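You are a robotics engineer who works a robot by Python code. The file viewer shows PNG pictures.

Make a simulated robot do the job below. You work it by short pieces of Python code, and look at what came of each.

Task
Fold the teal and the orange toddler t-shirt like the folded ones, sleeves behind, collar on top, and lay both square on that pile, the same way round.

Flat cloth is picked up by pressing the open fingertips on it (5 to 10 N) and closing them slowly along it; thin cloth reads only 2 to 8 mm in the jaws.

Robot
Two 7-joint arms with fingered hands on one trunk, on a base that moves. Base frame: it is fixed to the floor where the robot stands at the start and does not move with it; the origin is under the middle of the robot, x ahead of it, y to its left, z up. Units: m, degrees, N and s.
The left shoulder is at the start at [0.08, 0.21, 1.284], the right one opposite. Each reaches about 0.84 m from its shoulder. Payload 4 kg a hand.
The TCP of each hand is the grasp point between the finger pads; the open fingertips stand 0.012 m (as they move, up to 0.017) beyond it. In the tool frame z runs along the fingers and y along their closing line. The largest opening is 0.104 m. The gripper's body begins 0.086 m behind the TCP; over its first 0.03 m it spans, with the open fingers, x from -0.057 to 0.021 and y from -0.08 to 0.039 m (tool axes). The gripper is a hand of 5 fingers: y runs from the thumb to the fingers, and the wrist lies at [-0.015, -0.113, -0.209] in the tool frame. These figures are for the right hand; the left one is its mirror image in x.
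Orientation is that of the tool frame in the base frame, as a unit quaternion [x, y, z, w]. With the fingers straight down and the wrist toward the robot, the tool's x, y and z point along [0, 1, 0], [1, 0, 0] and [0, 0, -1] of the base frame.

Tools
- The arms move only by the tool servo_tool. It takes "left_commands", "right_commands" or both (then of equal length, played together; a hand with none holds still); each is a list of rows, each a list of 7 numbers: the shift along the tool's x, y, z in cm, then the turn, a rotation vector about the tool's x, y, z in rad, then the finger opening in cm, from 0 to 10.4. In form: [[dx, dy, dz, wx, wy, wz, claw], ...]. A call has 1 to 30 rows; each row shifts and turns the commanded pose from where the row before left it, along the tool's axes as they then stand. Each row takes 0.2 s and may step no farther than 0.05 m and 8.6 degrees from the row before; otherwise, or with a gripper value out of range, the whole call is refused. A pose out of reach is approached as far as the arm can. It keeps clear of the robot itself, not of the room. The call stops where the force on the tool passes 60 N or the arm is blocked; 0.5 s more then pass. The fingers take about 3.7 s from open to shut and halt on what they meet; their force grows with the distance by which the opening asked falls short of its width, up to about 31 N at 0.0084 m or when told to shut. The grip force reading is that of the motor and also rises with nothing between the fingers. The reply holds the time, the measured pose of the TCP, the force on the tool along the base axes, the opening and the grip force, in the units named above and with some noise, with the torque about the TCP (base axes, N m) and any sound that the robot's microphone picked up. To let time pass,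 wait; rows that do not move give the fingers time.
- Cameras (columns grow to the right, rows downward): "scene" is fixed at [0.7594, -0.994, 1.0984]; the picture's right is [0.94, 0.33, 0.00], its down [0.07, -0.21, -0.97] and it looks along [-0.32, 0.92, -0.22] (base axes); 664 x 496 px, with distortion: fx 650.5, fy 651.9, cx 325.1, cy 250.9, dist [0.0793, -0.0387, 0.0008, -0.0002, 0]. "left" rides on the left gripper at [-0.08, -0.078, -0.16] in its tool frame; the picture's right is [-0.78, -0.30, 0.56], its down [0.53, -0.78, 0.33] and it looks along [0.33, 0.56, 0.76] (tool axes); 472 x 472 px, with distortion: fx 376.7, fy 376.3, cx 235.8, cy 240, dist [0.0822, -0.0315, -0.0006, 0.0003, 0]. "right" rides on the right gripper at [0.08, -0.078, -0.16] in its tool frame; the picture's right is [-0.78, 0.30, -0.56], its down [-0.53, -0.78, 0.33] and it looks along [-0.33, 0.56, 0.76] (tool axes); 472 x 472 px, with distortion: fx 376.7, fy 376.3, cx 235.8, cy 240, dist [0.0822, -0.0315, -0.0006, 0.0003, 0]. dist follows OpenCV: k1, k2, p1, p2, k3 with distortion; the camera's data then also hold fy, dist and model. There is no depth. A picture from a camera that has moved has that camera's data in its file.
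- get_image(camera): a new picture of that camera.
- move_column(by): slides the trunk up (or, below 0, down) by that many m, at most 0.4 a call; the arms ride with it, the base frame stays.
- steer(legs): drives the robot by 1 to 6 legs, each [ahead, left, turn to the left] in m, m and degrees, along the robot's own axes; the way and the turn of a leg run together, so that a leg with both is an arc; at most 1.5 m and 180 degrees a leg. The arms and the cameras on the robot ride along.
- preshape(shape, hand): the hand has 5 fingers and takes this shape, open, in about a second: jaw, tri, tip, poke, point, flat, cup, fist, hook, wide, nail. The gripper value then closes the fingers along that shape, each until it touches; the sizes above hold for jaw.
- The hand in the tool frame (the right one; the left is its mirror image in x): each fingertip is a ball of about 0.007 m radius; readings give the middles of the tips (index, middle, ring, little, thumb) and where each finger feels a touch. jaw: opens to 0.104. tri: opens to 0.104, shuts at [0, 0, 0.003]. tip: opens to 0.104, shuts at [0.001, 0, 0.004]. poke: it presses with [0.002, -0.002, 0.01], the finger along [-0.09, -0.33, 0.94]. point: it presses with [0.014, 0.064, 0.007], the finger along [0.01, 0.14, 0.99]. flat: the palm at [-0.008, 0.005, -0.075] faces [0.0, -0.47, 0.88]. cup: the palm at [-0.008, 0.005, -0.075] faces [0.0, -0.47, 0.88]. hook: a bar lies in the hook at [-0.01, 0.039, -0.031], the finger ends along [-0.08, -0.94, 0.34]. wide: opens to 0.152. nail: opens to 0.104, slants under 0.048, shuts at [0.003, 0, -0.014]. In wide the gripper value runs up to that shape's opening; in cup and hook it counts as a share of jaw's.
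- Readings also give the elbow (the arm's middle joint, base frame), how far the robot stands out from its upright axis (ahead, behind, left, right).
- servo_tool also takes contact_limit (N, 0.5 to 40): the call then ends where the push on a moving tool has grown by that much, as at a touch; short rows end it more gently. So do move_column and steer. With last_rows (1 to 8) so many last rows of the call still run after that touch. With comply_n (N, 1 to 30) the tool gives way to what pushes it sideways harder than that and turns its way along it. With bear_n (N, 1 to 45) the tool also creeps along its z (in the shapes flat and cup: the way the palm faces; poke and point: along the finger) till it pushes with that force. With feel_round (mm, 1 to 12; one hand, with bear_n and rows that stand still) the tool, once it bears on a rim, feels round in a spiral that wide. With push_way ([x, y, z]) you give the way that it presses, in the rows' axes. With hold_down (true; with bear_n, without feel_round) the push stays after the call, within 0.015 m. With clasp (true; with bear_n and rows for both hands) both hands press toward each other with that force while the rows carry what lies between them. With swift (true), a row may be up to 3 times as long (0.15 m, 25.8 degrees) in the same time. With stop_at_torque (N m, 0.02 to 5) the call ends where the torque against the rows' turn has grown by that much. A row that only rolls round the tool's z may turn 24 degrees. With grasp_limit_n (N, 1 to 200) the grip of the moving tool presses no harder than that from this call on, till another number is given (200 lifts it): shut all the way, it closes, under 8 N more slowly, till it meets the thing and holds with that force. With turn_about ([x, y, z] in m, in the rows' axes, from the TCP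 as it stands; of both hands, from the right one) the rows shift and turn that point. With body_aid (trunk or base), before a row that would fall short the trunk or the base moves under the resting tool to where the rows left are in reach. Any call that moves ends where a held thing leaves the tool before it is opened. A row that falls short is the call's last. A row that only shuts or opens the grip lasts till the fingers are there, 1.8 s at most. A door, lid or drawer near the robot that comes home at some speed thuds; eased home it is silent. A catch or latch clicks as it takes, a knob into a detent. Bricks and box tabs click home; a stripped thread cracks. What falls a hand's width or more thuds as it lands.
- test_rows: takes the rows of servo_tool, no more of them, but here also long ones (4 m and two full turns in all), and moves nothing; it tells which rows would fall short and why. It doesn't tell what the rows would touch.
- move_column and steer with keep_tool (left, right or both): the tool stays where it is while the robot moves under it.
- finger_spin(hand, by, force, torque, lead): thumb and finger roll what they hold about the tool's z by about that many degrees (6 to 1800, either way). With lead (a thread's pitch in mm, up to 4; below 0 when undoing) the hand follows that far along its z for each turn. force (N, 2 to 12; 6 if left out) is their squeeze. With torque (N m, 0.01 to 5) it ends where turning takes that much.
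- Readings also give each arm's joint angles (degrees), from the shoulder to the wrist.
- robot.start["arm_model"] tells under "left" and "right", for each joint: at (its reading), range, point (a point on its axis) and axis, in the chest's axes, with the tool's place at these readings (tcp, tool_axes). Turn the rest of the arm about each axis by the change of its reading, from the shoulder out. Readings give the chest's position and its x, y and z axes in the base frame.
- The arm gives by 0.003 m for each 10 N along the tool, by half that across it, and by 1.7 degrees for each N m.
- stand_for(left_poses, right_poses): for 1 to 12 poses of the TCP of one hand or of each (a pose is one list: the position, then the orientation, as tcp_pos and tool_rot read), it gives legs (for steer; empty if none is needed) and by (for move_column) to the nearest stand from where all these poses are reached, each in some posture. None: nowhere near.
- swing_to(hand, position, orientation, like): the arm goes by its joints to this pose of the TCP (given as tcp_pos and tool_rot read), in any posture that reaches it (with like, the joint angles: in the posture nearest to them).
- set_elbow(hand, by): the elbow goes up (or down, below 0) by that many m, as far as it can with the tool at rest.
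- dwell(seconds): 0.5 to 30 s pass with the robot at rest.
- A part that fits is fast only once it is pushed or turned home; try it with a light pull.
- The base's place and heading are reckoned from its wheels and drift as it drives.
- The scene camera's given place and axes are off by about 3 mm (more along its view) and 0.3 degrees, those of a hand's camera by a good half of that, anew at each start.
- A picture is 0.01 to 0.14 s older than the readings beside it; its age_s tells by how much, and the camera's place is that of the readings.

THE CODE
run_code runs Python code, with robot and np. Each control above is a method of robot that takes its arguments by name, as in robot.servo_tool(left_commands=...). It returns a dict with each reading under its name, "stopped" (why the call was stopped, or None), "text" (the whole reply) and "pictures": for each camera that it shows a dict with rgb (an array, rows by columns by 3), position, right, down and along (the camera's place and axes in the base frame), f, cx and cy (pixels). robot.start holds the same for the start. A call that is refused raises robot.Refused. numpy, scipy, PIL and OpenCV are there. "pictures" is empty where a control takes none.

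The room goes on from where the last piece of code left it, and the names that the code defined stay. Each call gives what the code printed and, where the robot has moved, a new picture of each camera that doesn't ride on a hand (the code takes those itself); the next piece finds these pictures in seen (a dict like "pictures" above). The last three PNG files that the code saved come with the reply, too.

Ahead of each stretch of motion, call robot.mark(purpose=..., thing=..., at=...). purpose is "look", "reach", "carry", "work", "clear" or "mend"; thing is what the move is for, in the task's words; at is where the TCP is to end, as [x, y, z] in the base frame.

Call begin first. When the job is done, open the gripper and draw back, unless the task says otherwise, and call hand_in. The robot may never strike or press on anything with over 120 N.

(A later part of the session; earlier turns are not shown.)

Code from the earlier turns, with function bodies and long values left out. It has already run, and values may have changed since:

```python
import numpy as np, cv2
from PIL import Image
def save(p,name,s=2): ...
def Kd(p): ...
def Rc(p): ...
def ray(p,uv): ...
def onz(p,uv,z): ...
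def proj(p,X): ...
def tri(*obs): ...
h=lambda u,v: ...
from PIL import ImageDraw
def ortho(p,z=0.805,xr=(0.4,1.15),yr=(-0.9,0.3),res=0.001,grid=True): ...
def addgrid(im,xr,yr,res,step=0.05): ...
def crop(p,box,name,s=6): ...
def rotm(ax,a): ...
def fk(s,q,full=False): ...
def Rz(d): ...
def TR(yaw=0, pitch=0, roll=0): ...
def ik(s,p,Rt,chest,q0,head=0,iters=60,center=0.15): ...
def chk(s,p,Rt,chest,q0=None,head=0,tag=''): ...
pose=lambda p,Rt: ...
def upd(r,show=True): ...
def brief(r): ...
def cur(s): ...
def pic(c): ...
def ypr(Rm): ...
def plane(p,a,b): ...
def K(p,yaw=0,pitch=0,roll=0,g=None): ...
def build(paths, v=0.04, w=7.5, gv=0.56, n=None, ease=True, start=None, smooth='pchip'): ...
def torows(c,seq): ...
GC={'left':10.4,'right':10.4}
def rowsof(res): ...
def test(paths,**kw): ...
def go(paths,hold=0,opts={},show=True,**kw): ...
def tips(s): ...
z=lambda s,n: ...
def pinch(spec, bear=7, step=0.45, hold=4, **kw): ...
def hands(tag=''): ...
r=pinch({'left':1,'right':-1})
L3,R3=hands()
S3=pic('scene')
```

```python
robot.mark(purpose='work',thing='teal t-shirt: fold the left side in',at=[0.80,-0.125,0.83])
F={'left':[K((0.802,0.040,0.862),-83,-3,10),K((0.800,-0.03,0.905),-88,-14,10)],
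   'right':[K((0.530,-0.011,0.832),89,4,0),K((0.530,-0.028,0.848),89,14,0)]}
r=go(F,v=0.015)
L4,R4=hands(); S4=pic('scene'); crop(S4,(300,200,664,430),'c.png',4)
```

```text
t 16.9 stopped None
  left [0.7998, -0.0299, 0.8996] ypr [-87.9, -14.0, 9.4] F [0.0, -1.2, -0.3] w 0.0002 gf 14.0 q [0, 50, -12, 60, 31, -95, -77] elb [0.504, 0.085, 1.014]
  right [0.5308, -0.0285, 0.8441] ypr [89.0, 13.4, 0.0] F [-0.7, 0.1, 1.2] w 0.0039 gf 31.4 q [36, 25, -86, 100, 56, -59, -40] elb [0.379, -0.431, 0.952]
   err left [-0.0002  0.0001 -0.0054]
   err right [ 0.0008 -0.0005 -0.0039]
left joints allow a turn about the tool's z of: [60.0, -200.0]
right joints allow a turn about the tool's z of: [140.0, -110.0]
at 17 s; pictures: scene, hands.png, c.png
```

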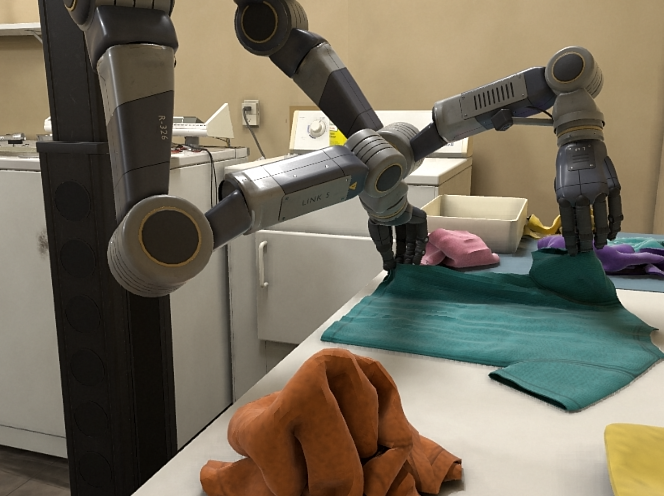

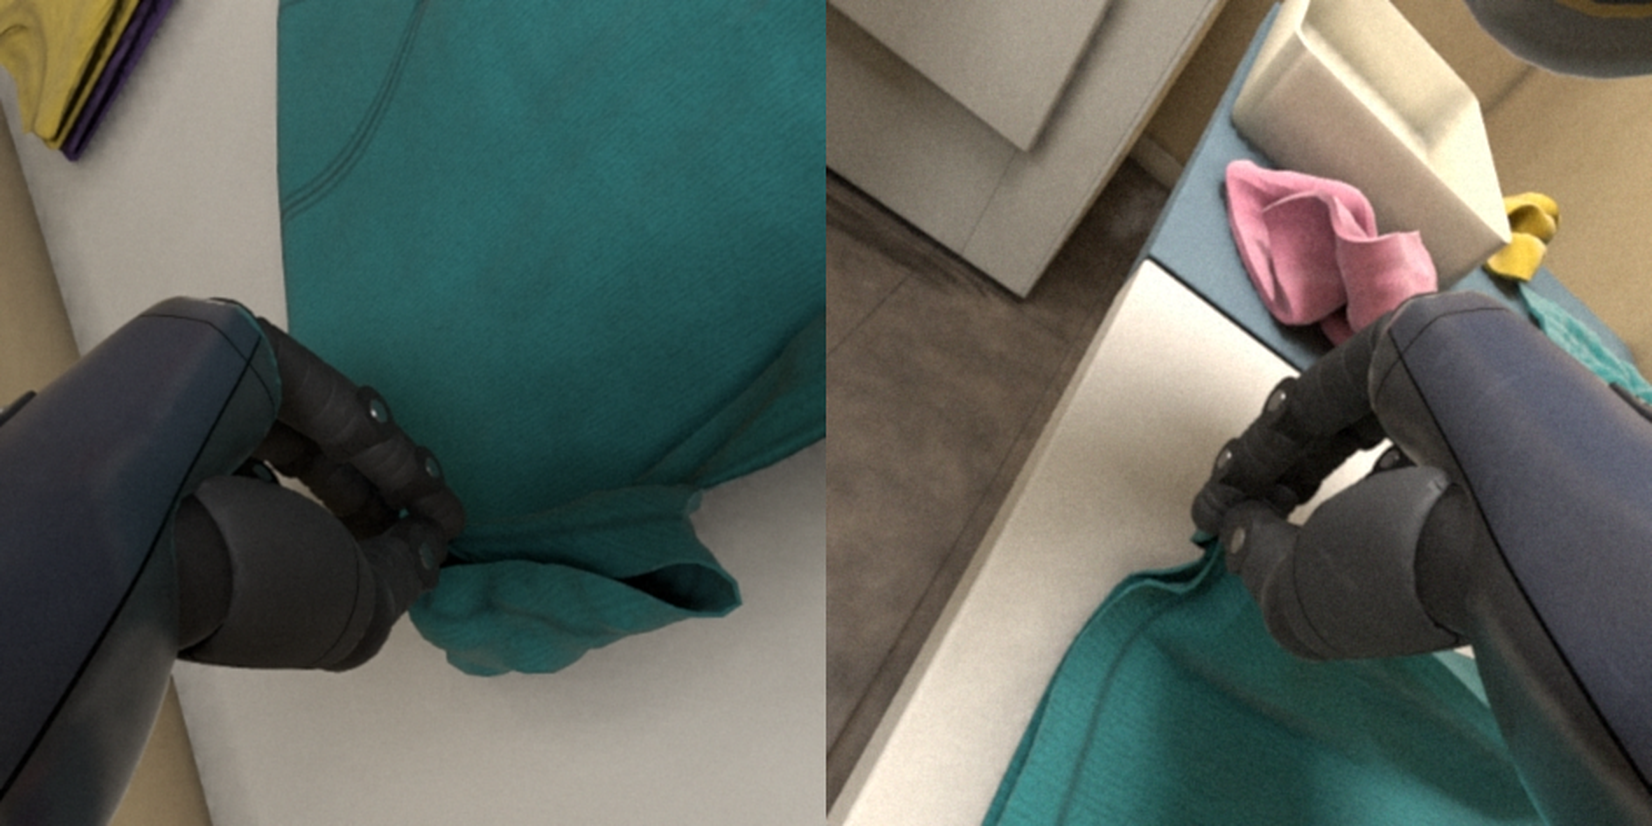

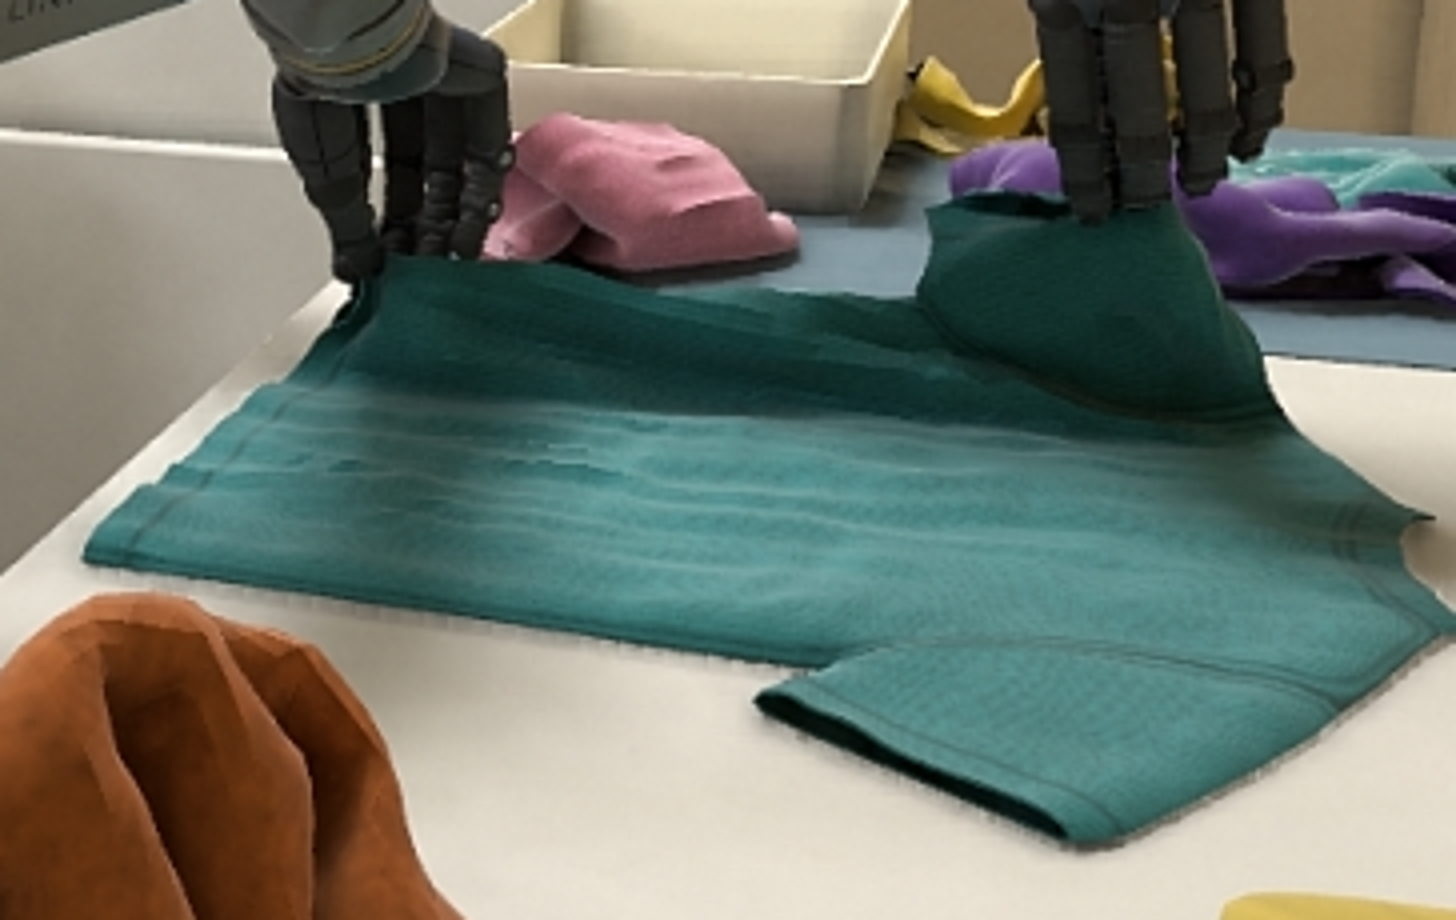

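```python
F={'left':[K((0.798,-0.090,0.880),-91,-22,10),K((0.797,-0.130,0.838),-93,-28,10)],
   'right':[K((0.528,-0.048,0.846),89,22,0),K((0.527,-0.066,0.834),89,30,0)]}
r=go(F,v=0.015)
L4,R4=hands(); S4=pic('scene'); crop(S4,(300,200,664,430),'c.png',4)
```

```text
t 20.6 stopped None
  left [0.7968, -0.1294, 0.8377] ypr [-93.5, -28.3, 9.8] F [-0.1, -1.6, -1.2] w 0.0003 gf 14.2 q [-15, 55, -21, 41, 22, -83, -70] elb [0.516, 0.024, 1.036]
  right [0.527, -0.0641, 0.8335] ypr [88.9, 29.7, 0.3] F [0.8, -1.3, 1.2] w 0.0031 gf 30.9 q [73, 21, -110, 96, 82, -54, -73] elb [0.304, -0.455, 0.946]
   err left [-0.0002  0.0006 -0.0003]
   err right [ 0.      0.0019 -0.0005]
left joints allow a turn about the tool's z of: [20.0, -150.0]
right joints allow a turn about the tool's z of: [40.0, -110.0]
at 21 s; pictures: scene, hands.png, c.png
```

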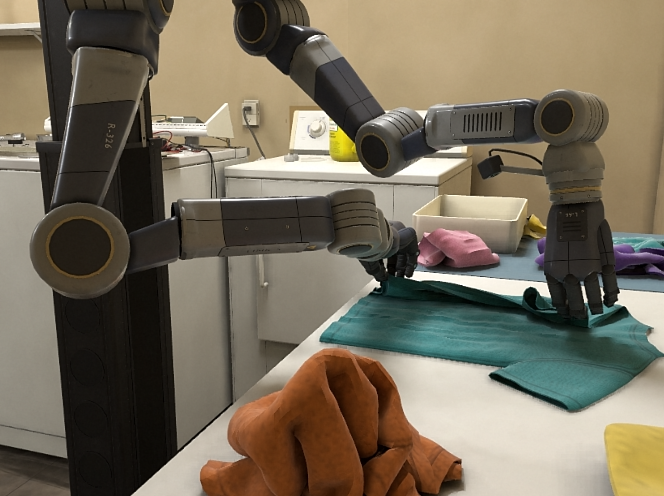

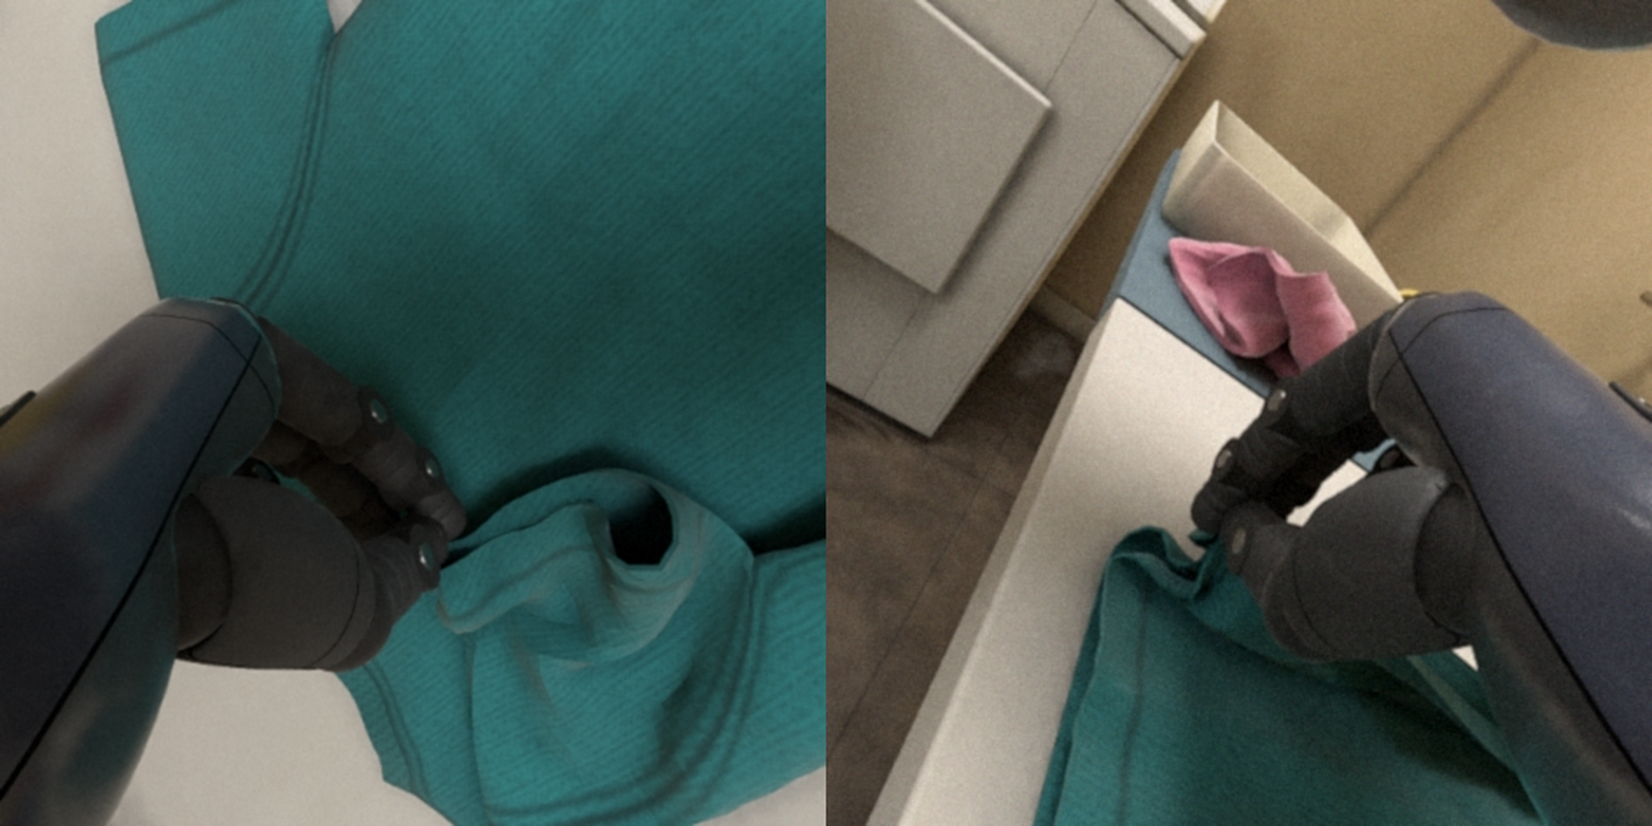

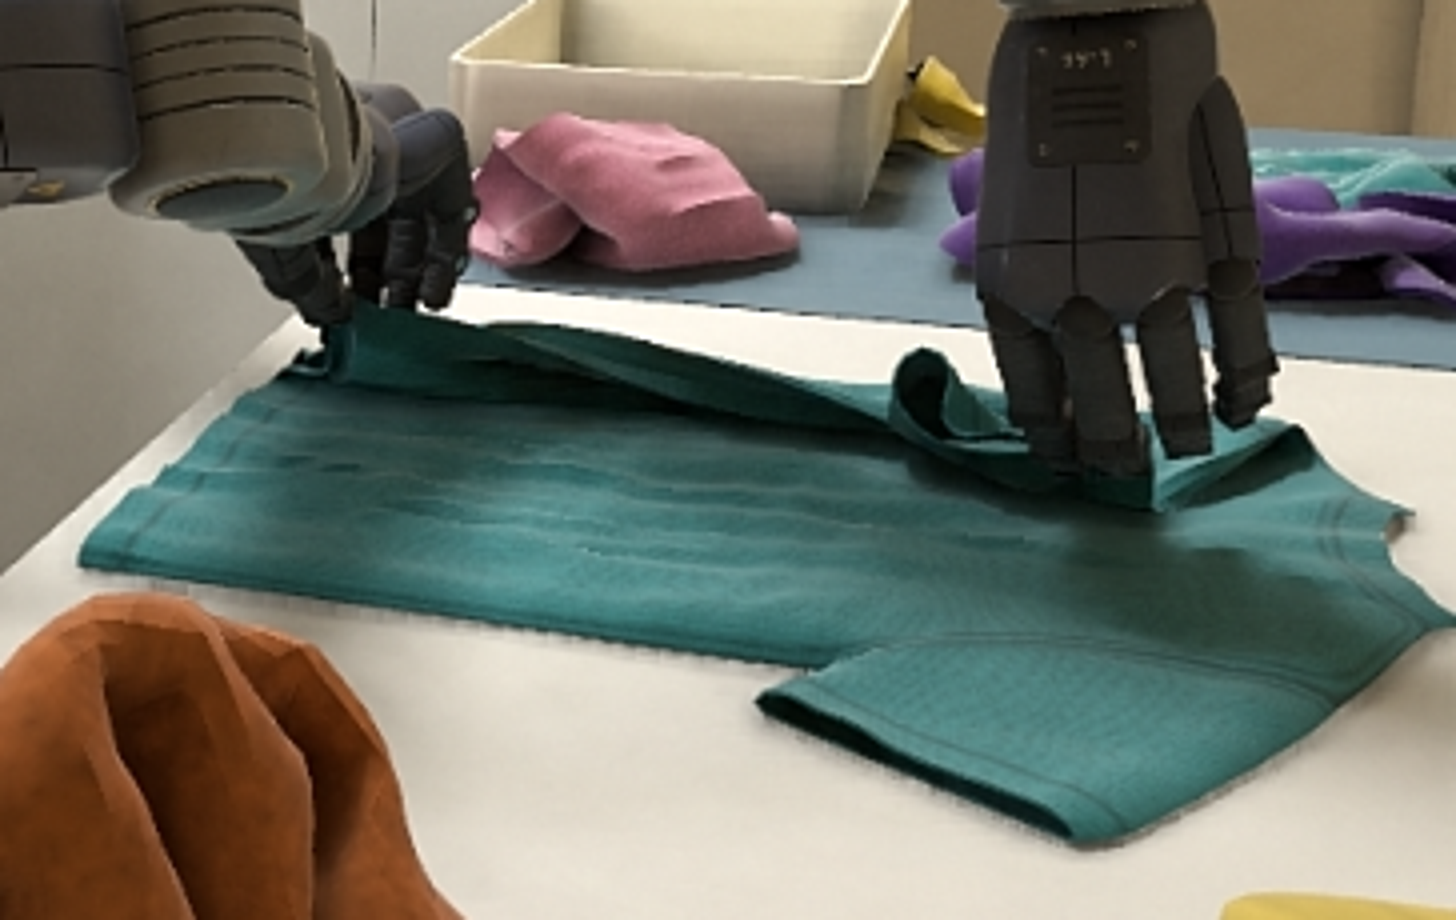

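```python
Image.fromarray(ortho(L4,0.812,(0.65,0.95),(-0.35,0.05),0.0004)).save('a.png')
Image.fromarray(ortho(R4,0.808,(0.45,0.70),(-0.2,0.1),0.0004)).save('b.png')
crop(R4,(130,250,330,450),'c.png',5)
print(tips('left'),tips('right'))
```

```text
[[ 0.7897 -0.1342  0.8287]
 [ 0.8078 -0.1331  0.8362]
 [ 0.8228 -0.1334  0.8412]
 [ 0.8353 -0.1436  0.8534]
 [ 0.796  -0.1335  0.8374]] [[ 0.5213 -0.055   0.835 ]
 [ 0.5377 -0.0494  0.8357]
 [ 0.5541 -0.0604  0.8354]
 [ 0.5694 -0.0653  0.8468]
 [ 0.53   -0.0609  0.8395]]
at 21 s; pictures: a.png, b.png, c.png
```

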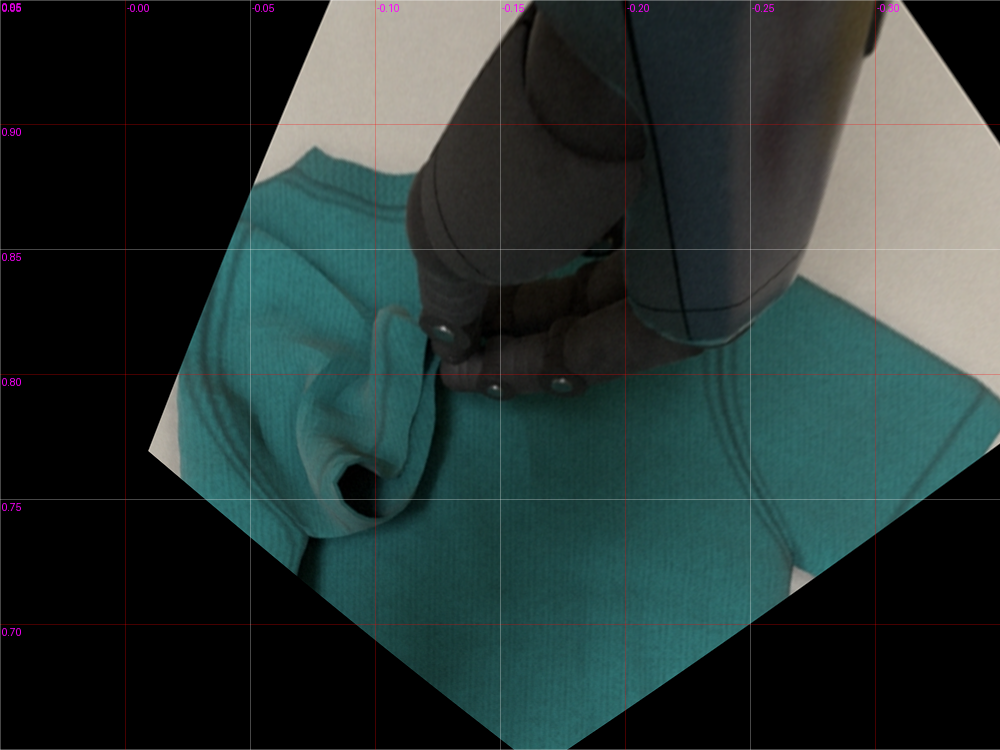

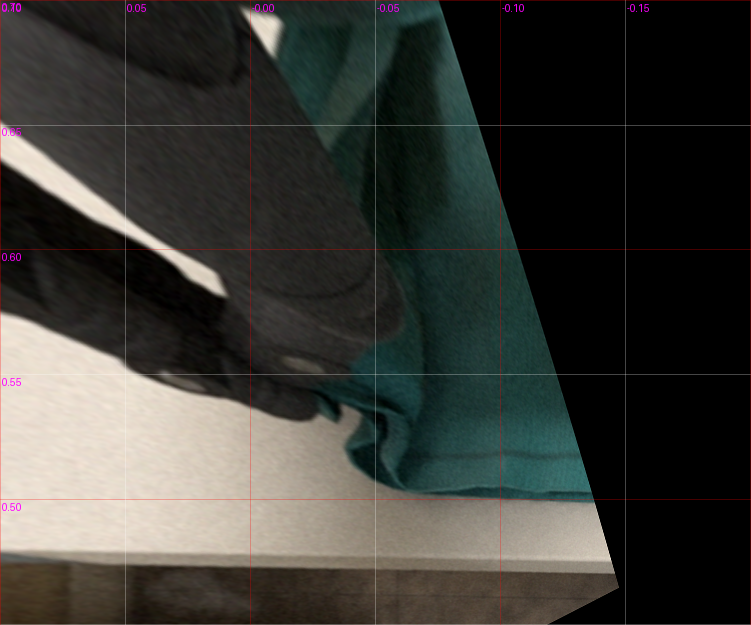

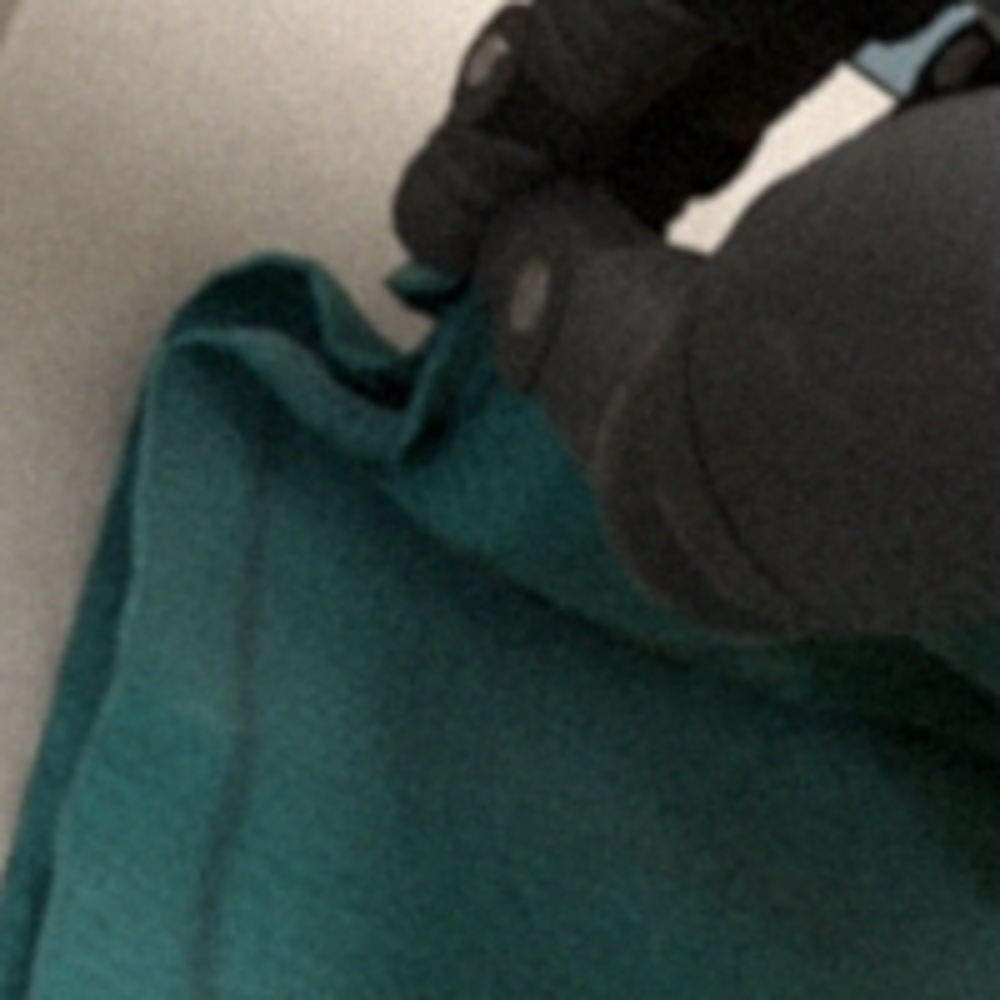

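```python
F={'left':[K((0.797,-0.163,0.834),-93,-32,10)],
   'right':[K((0.524,-0.096,0.828),89,34,0)]}
r=go(F,v=0.012)
L4,R4=hands(); S4=pic('scene'); crop(S4,(300,200,664,430),'c.png',4)
Image.fromarray(np.hstack([ortho(L4,0.812,(0.65,0.95),(-0.35,0.05),0.0005),ortho(R4,0.808,(0.45,0.75),(-0.2,0.1),0.0005)])).save('a.png')
```

```text
t 22.4 stopped None
  left [0.7973, -0.163, 0.8331] ypr [-92.8, -31.8, 10.4] F [0.8, 0.1, -0.8] w 0.0003 gf 13.8 q [-22, 60, -22, 32, 20, -79, -66] elb [0.523, -0.005, 1.056]
  right [0.5237, -0.0968, 0.8277] ypr [89.2, 34.2, -0.5] F [0.3, 0.4, 0.5] w 0.0031 gf 31.4 q [84, 25, -118, 95, 94, -56, -86] elb [0.283, -0.476, 0.955]
   err left [ 0.0003  0.     -0.0009]
   err right [-0.0003 -0.0008 -0.0003]
left joints allow a turn about the tool's z of: [10.0, -130.0]
right joints allow a turn about the tool's z of: [40.0, -130.0]
at 23 s; pictures: scene, hands.png, c.png, a.png
```

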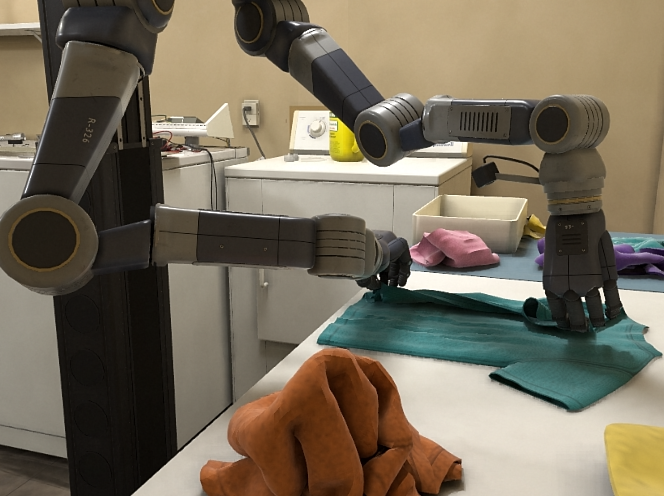

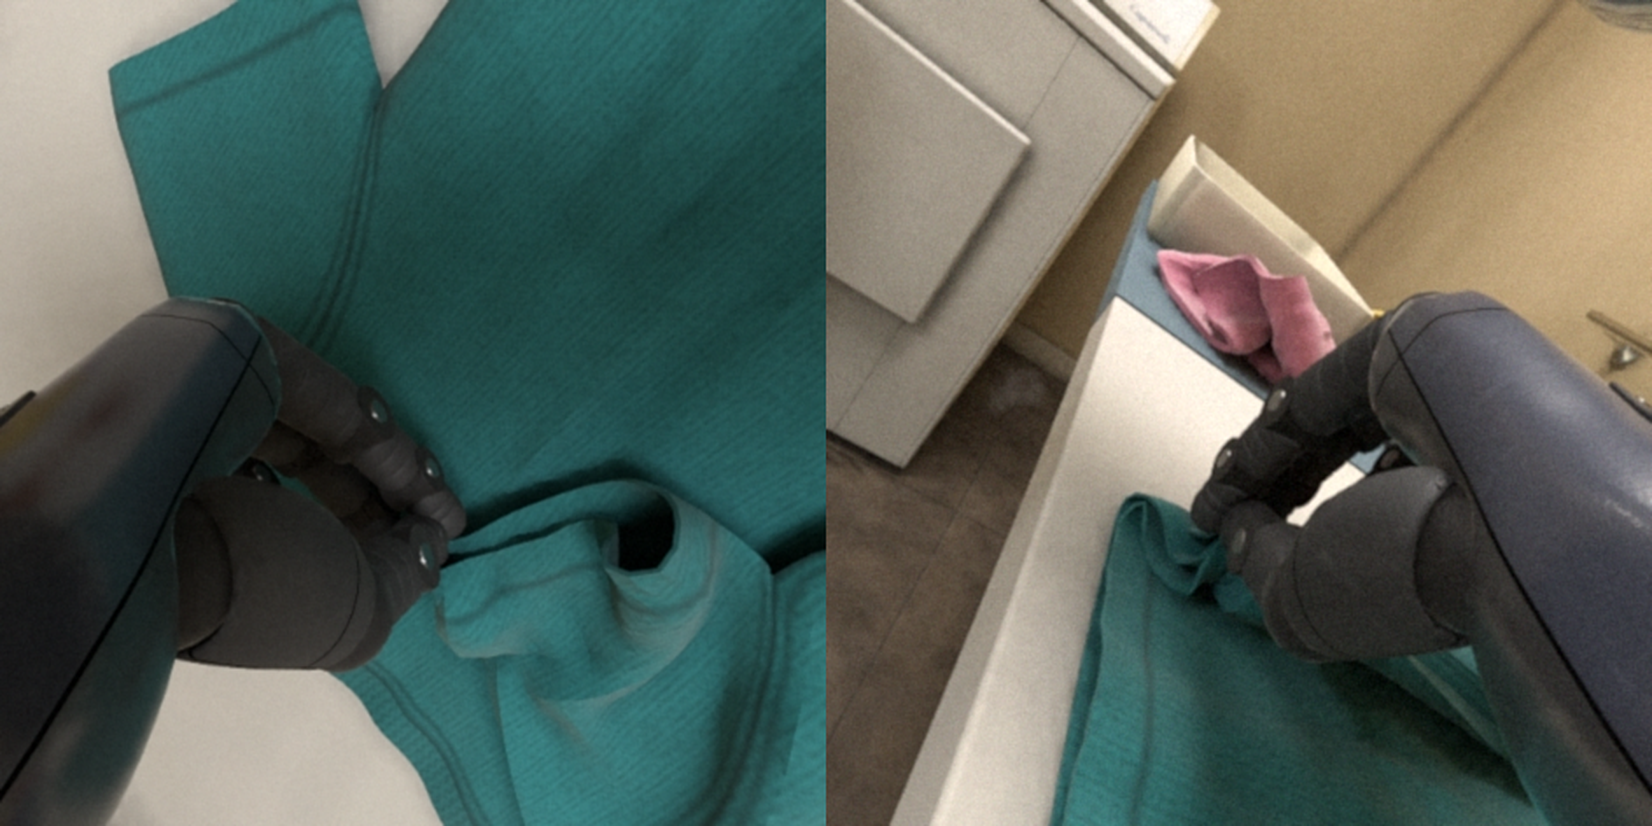

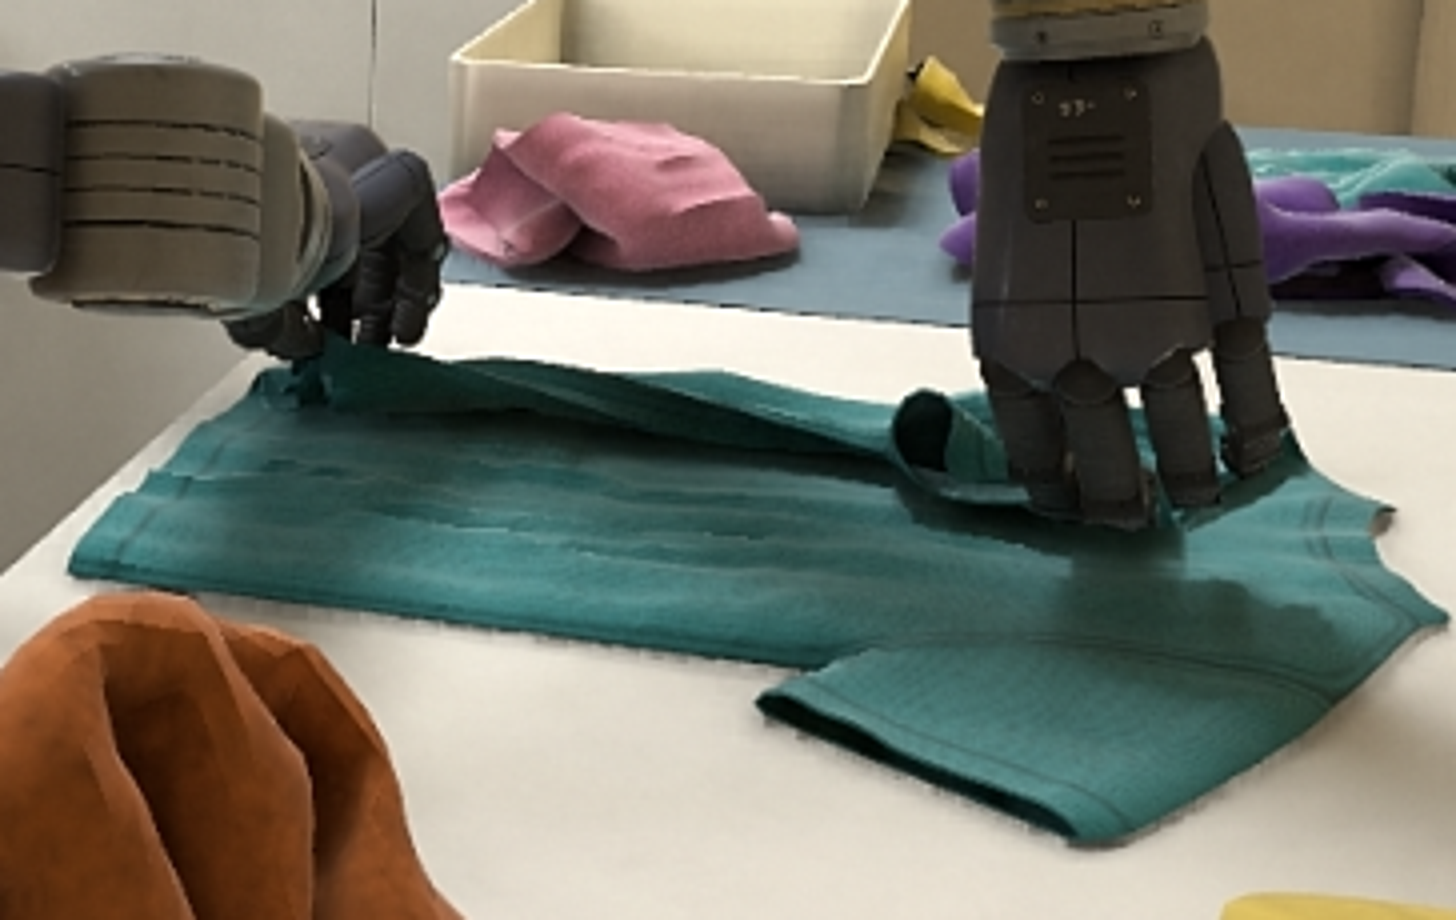

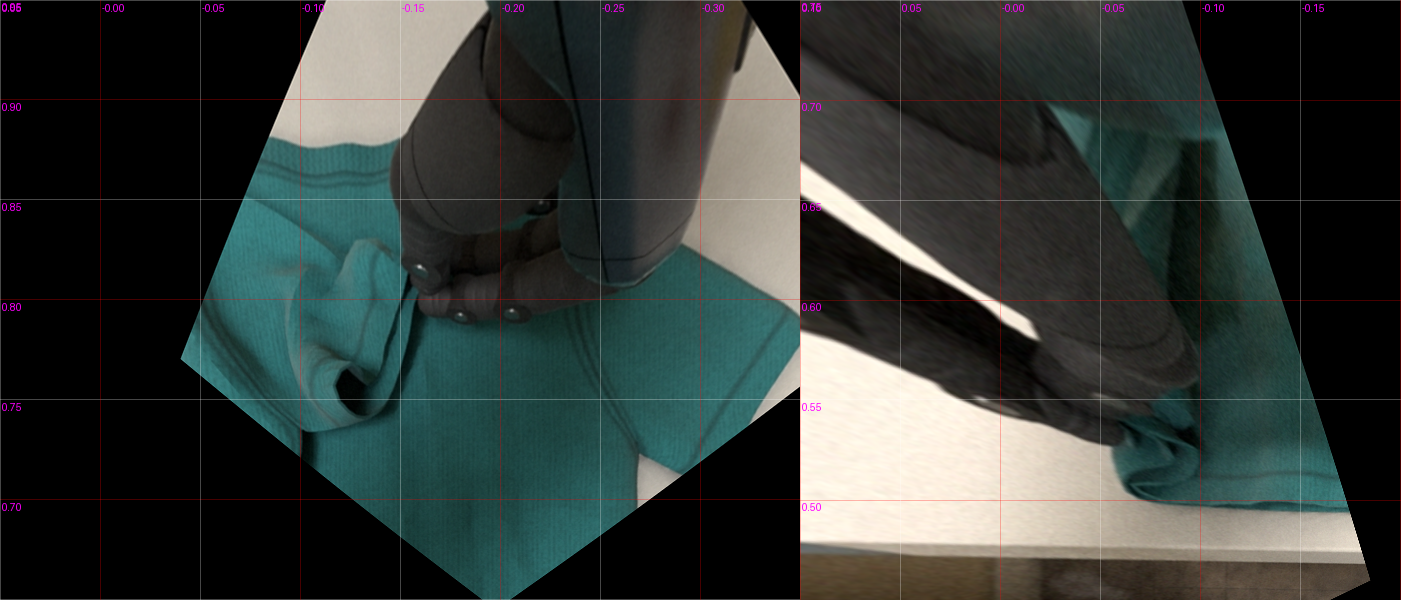

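```python
robot.mark(purpose='clear',thing='teal t-shirt: let go of the left side',at=[0.76,-0.2,0.95])
F={'left':[K((0.797,-0.170,0.840),-93,-32,10,1.5),K((0.797,-0.190,0.850),-92,-28,10,2.8),K((0.79,-0.215,0.89),-85,-15,10,3.5)],
   'right':[K((0.524,-0.101,0.833),89,34,0,1.5),K((0.524,-0.120,0.840),89,32,0,2.8),K((0.524,-0.15,0.88),85,20,0,3.5)]}
r=go(F,v=0.012,gv=0.45)
L4,R4=hands(); S4=pic('scene'); crop(S4,(300,200,664,430),'c.png',4)
Image.fromarray(np.hstack([ortho(L4,0.812,(0.65,0.95),(-0.35,0.05),0.0005),ortho(R4,0.808,(0.45,0.75),(-0.2,0.1),0.0005)])).save('a.png')
```

```text
t 25.4 stopped None
  left [0.7899, -0.2163, 0.8912] ypr [-85.1, -15.1, 9.9] F [0.8, -0.8, -2.1] w 0.033 gf 0.1 q [-21, 58, -15, 44, 26, -81, -57] elb [0.517, -0.004, 1.047]
  right [0.5236, -0.1497, 0.8799] ypr [84.9, 20.4, 0.1] F [0.4, -0.6, 0.8] w 0.0327 gf 0.0 q [81, 37, -111, 113, 79, -58, -56] elb [0.299, -0.526, 0.987]
   err left [-0.0001 -0.0013  0.0012]
   err right [-0.0004  0.0003 -0.0001]
left joints allow a turn about the tool's z of: [30.0, -130.0]
right joints allow a turn about the tool's z of: [60.0, -250.0]
at 25 s; pictures: scene, hands.png, c.png, a.png
```

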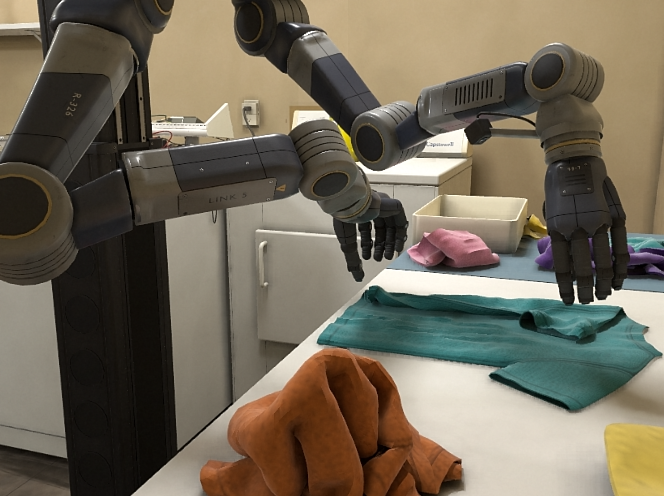

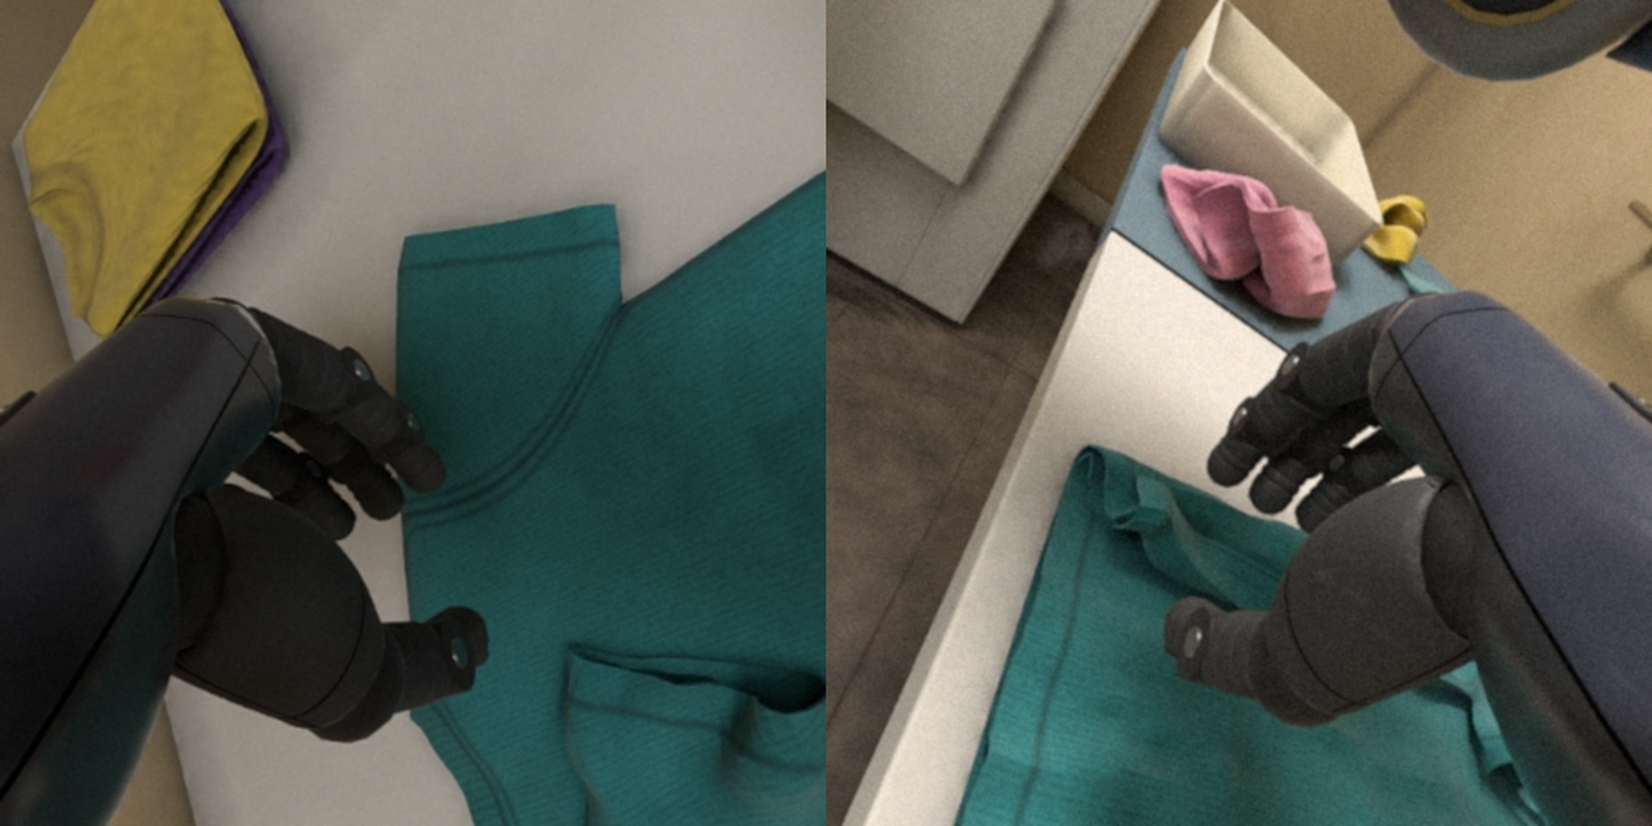

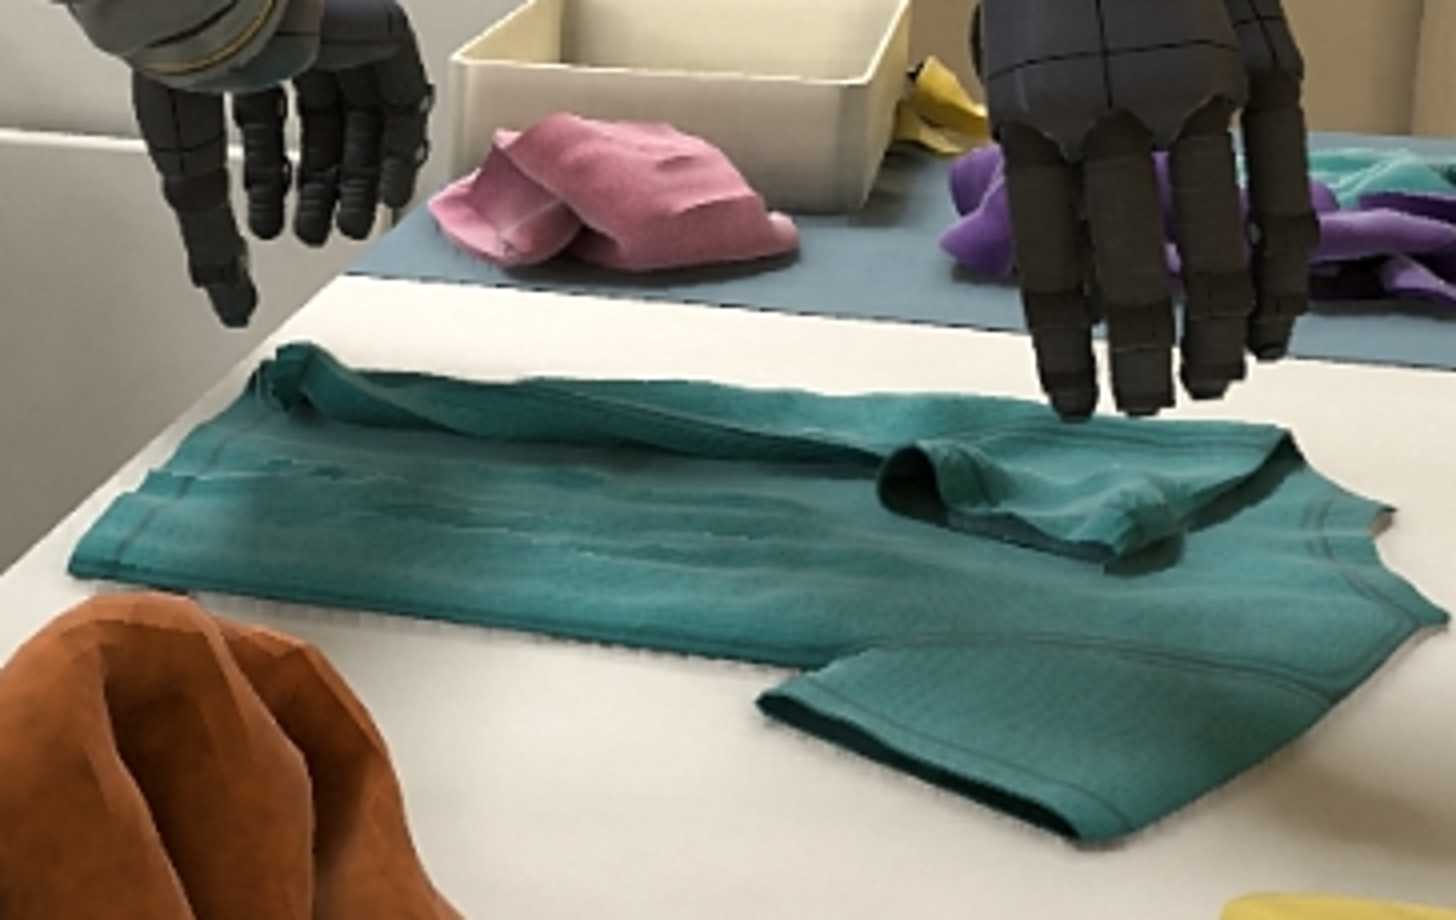

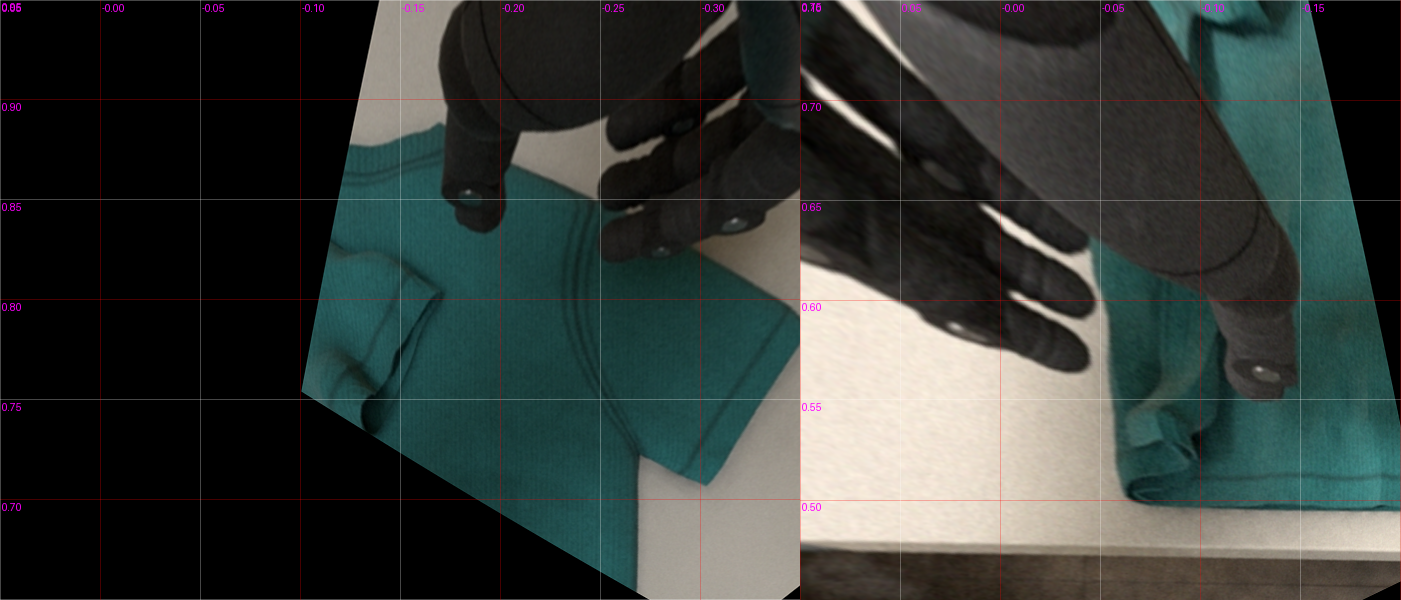

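```python
R5=pic('right'); S5=pic('scene')
def avg(c,n=4):
    ps=[pic(c) for _ in range(n)]; p=dict(ps[-1]); p['rgb']=np.mean([q['rgb'].astype(float) for q in ps],0); return p
def cropg(p,box,name,s=6,gain=1.0,step=10):
    a=np.clip(p['rgb'].astype(float)*gain,0,255).astype(np.uint8)
    im=Image.fromarray(a).crop(box); im=im.resize((im.width*s,im.height*s),Image.BICUBIC); d=ImageDraw.Draw(im,'RGBA')
    for u in range(-(-box[0]//step)*step,box[2],step):
        x=(u+0.5-box[0])*s; d.line([(x,0),(x,8)],fill=(255,0,255,255)); d.text((x+2,8),str(u),fill=(255,0,255,255))
    for v in range(-(-box[1]//step)*step,box[3],step):
        y=(v+0.5-box[1])*s; d.line([(0,y),(8,y)],fill=(255,0,255,255)); d.text((10,y-5),str(v),fill=(255,0,255,255))
    im.save(name)
R5=avg('right'); S5=avg('scene')
cropg(R5,(120,235,260,365),'a.png',7,1.6); cropg(S5,(345,270,455,330),'b.png',10,1.6)
```

```text
at 25 s; pictures: a.png, b.png
```

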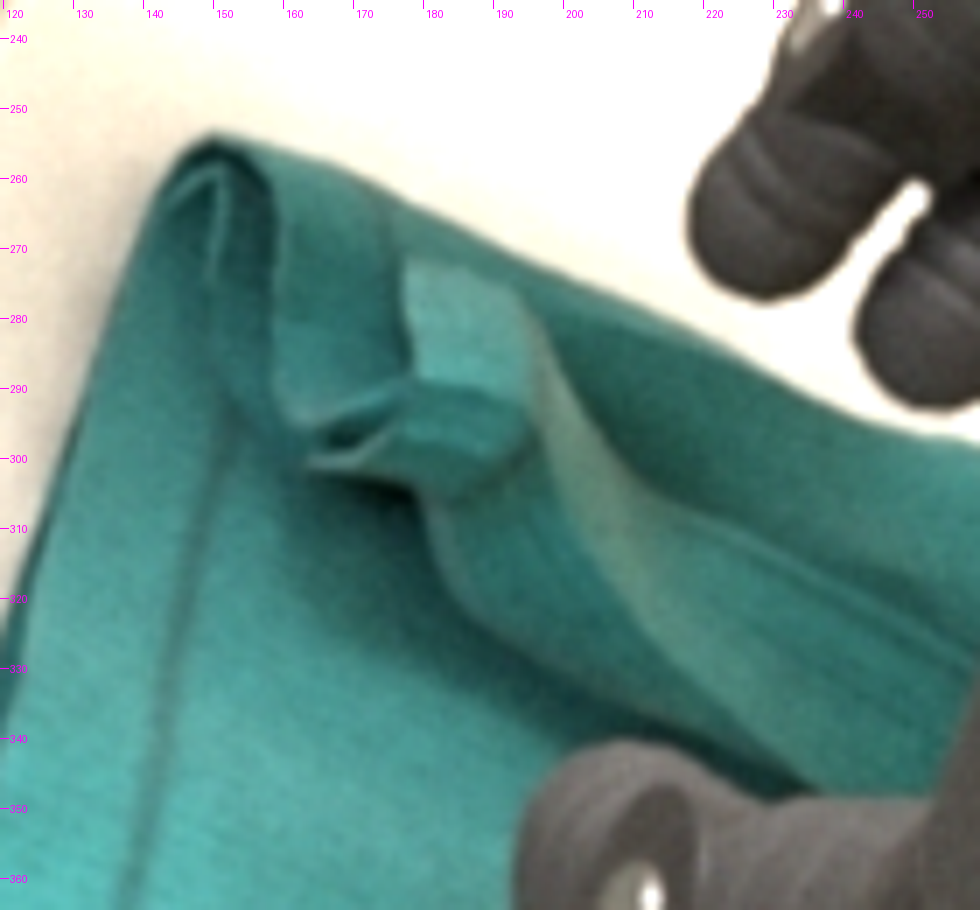

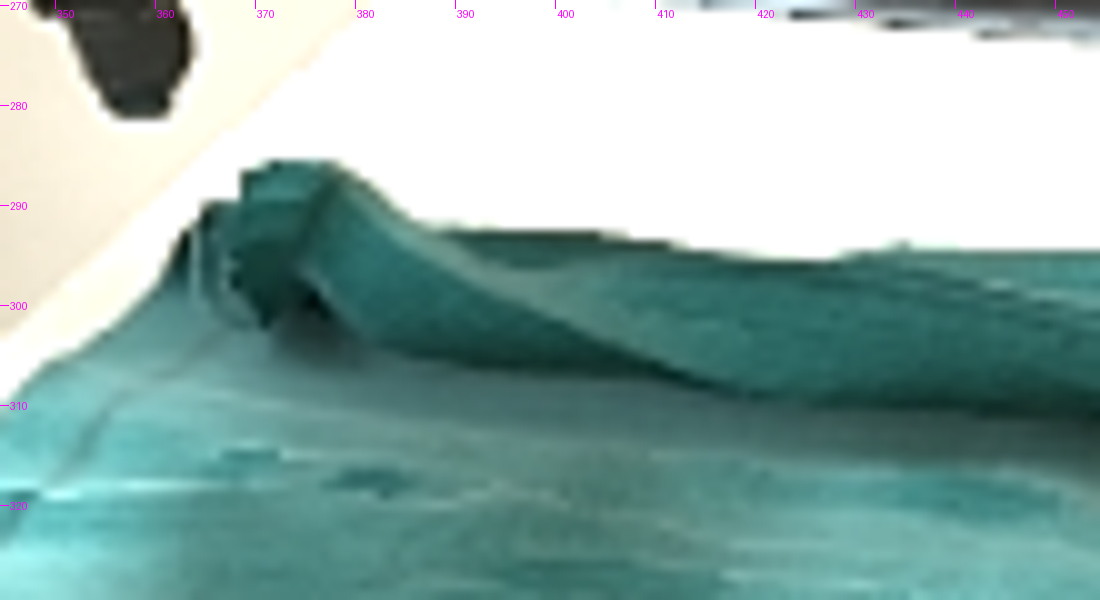

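```python
for nm,a,b in [('corner',(177,271),(368.5,286.5)),('top far',(194,277),(378,286)),('mid',(178,289),(368,290)),('foldtop',(150,254),(364.5,290)),('inner bend',(163,300),(367,296)),('edge far',(236,348),(418,309))]:
    print(nm,tri((R5,a),(S5,b)))
for uv in [(150,254),(190,270),(230,289),(258,298)]: print(onz(R5,uv,0.812).round(3))
print(tips('right'))
```

```text
corner (array([ 0.51445663, -0.09122564,  0.83153555]), [0.0008, 0.0008])
top far (array([ 0.52806885, -0.08925664,  0.83266466]), [0.0002, 0.0002])
mid (array([ 0.51774726, -0.10497035,  0.83045347]), [0.0011, 0.0011])
foldtop (array([ 0.50053431, -0.07062812,  0.8171902 ]), [0.0019, 0.0019])
inner bend (array([ 0.51550379, -0.1079146 ,  0.82037487]), [0.0011, 0.0011])
edge far (array([ 0.5900427 , -0.10568842,  0.80654974]), [0.0026, 0.0026])
[ 0.501 -0.067  0.812]
[ 0.536 -0.062  0.812]
[ 0.575 -0.06   0.812]
[ 0.607 -0.053  0.812]
[[ 0.5198 -0.1244  0.885 ]
 [ 0.5368 -0.1261  0.8847]
 [ 0.5523 -0.1282  0.8886]
 [ 0.5687 -0.1328  0.9005]
 [ 0.5213 -0.1722  0.8683]]
at 25 s; pictures: none, as the robot has not moved
```

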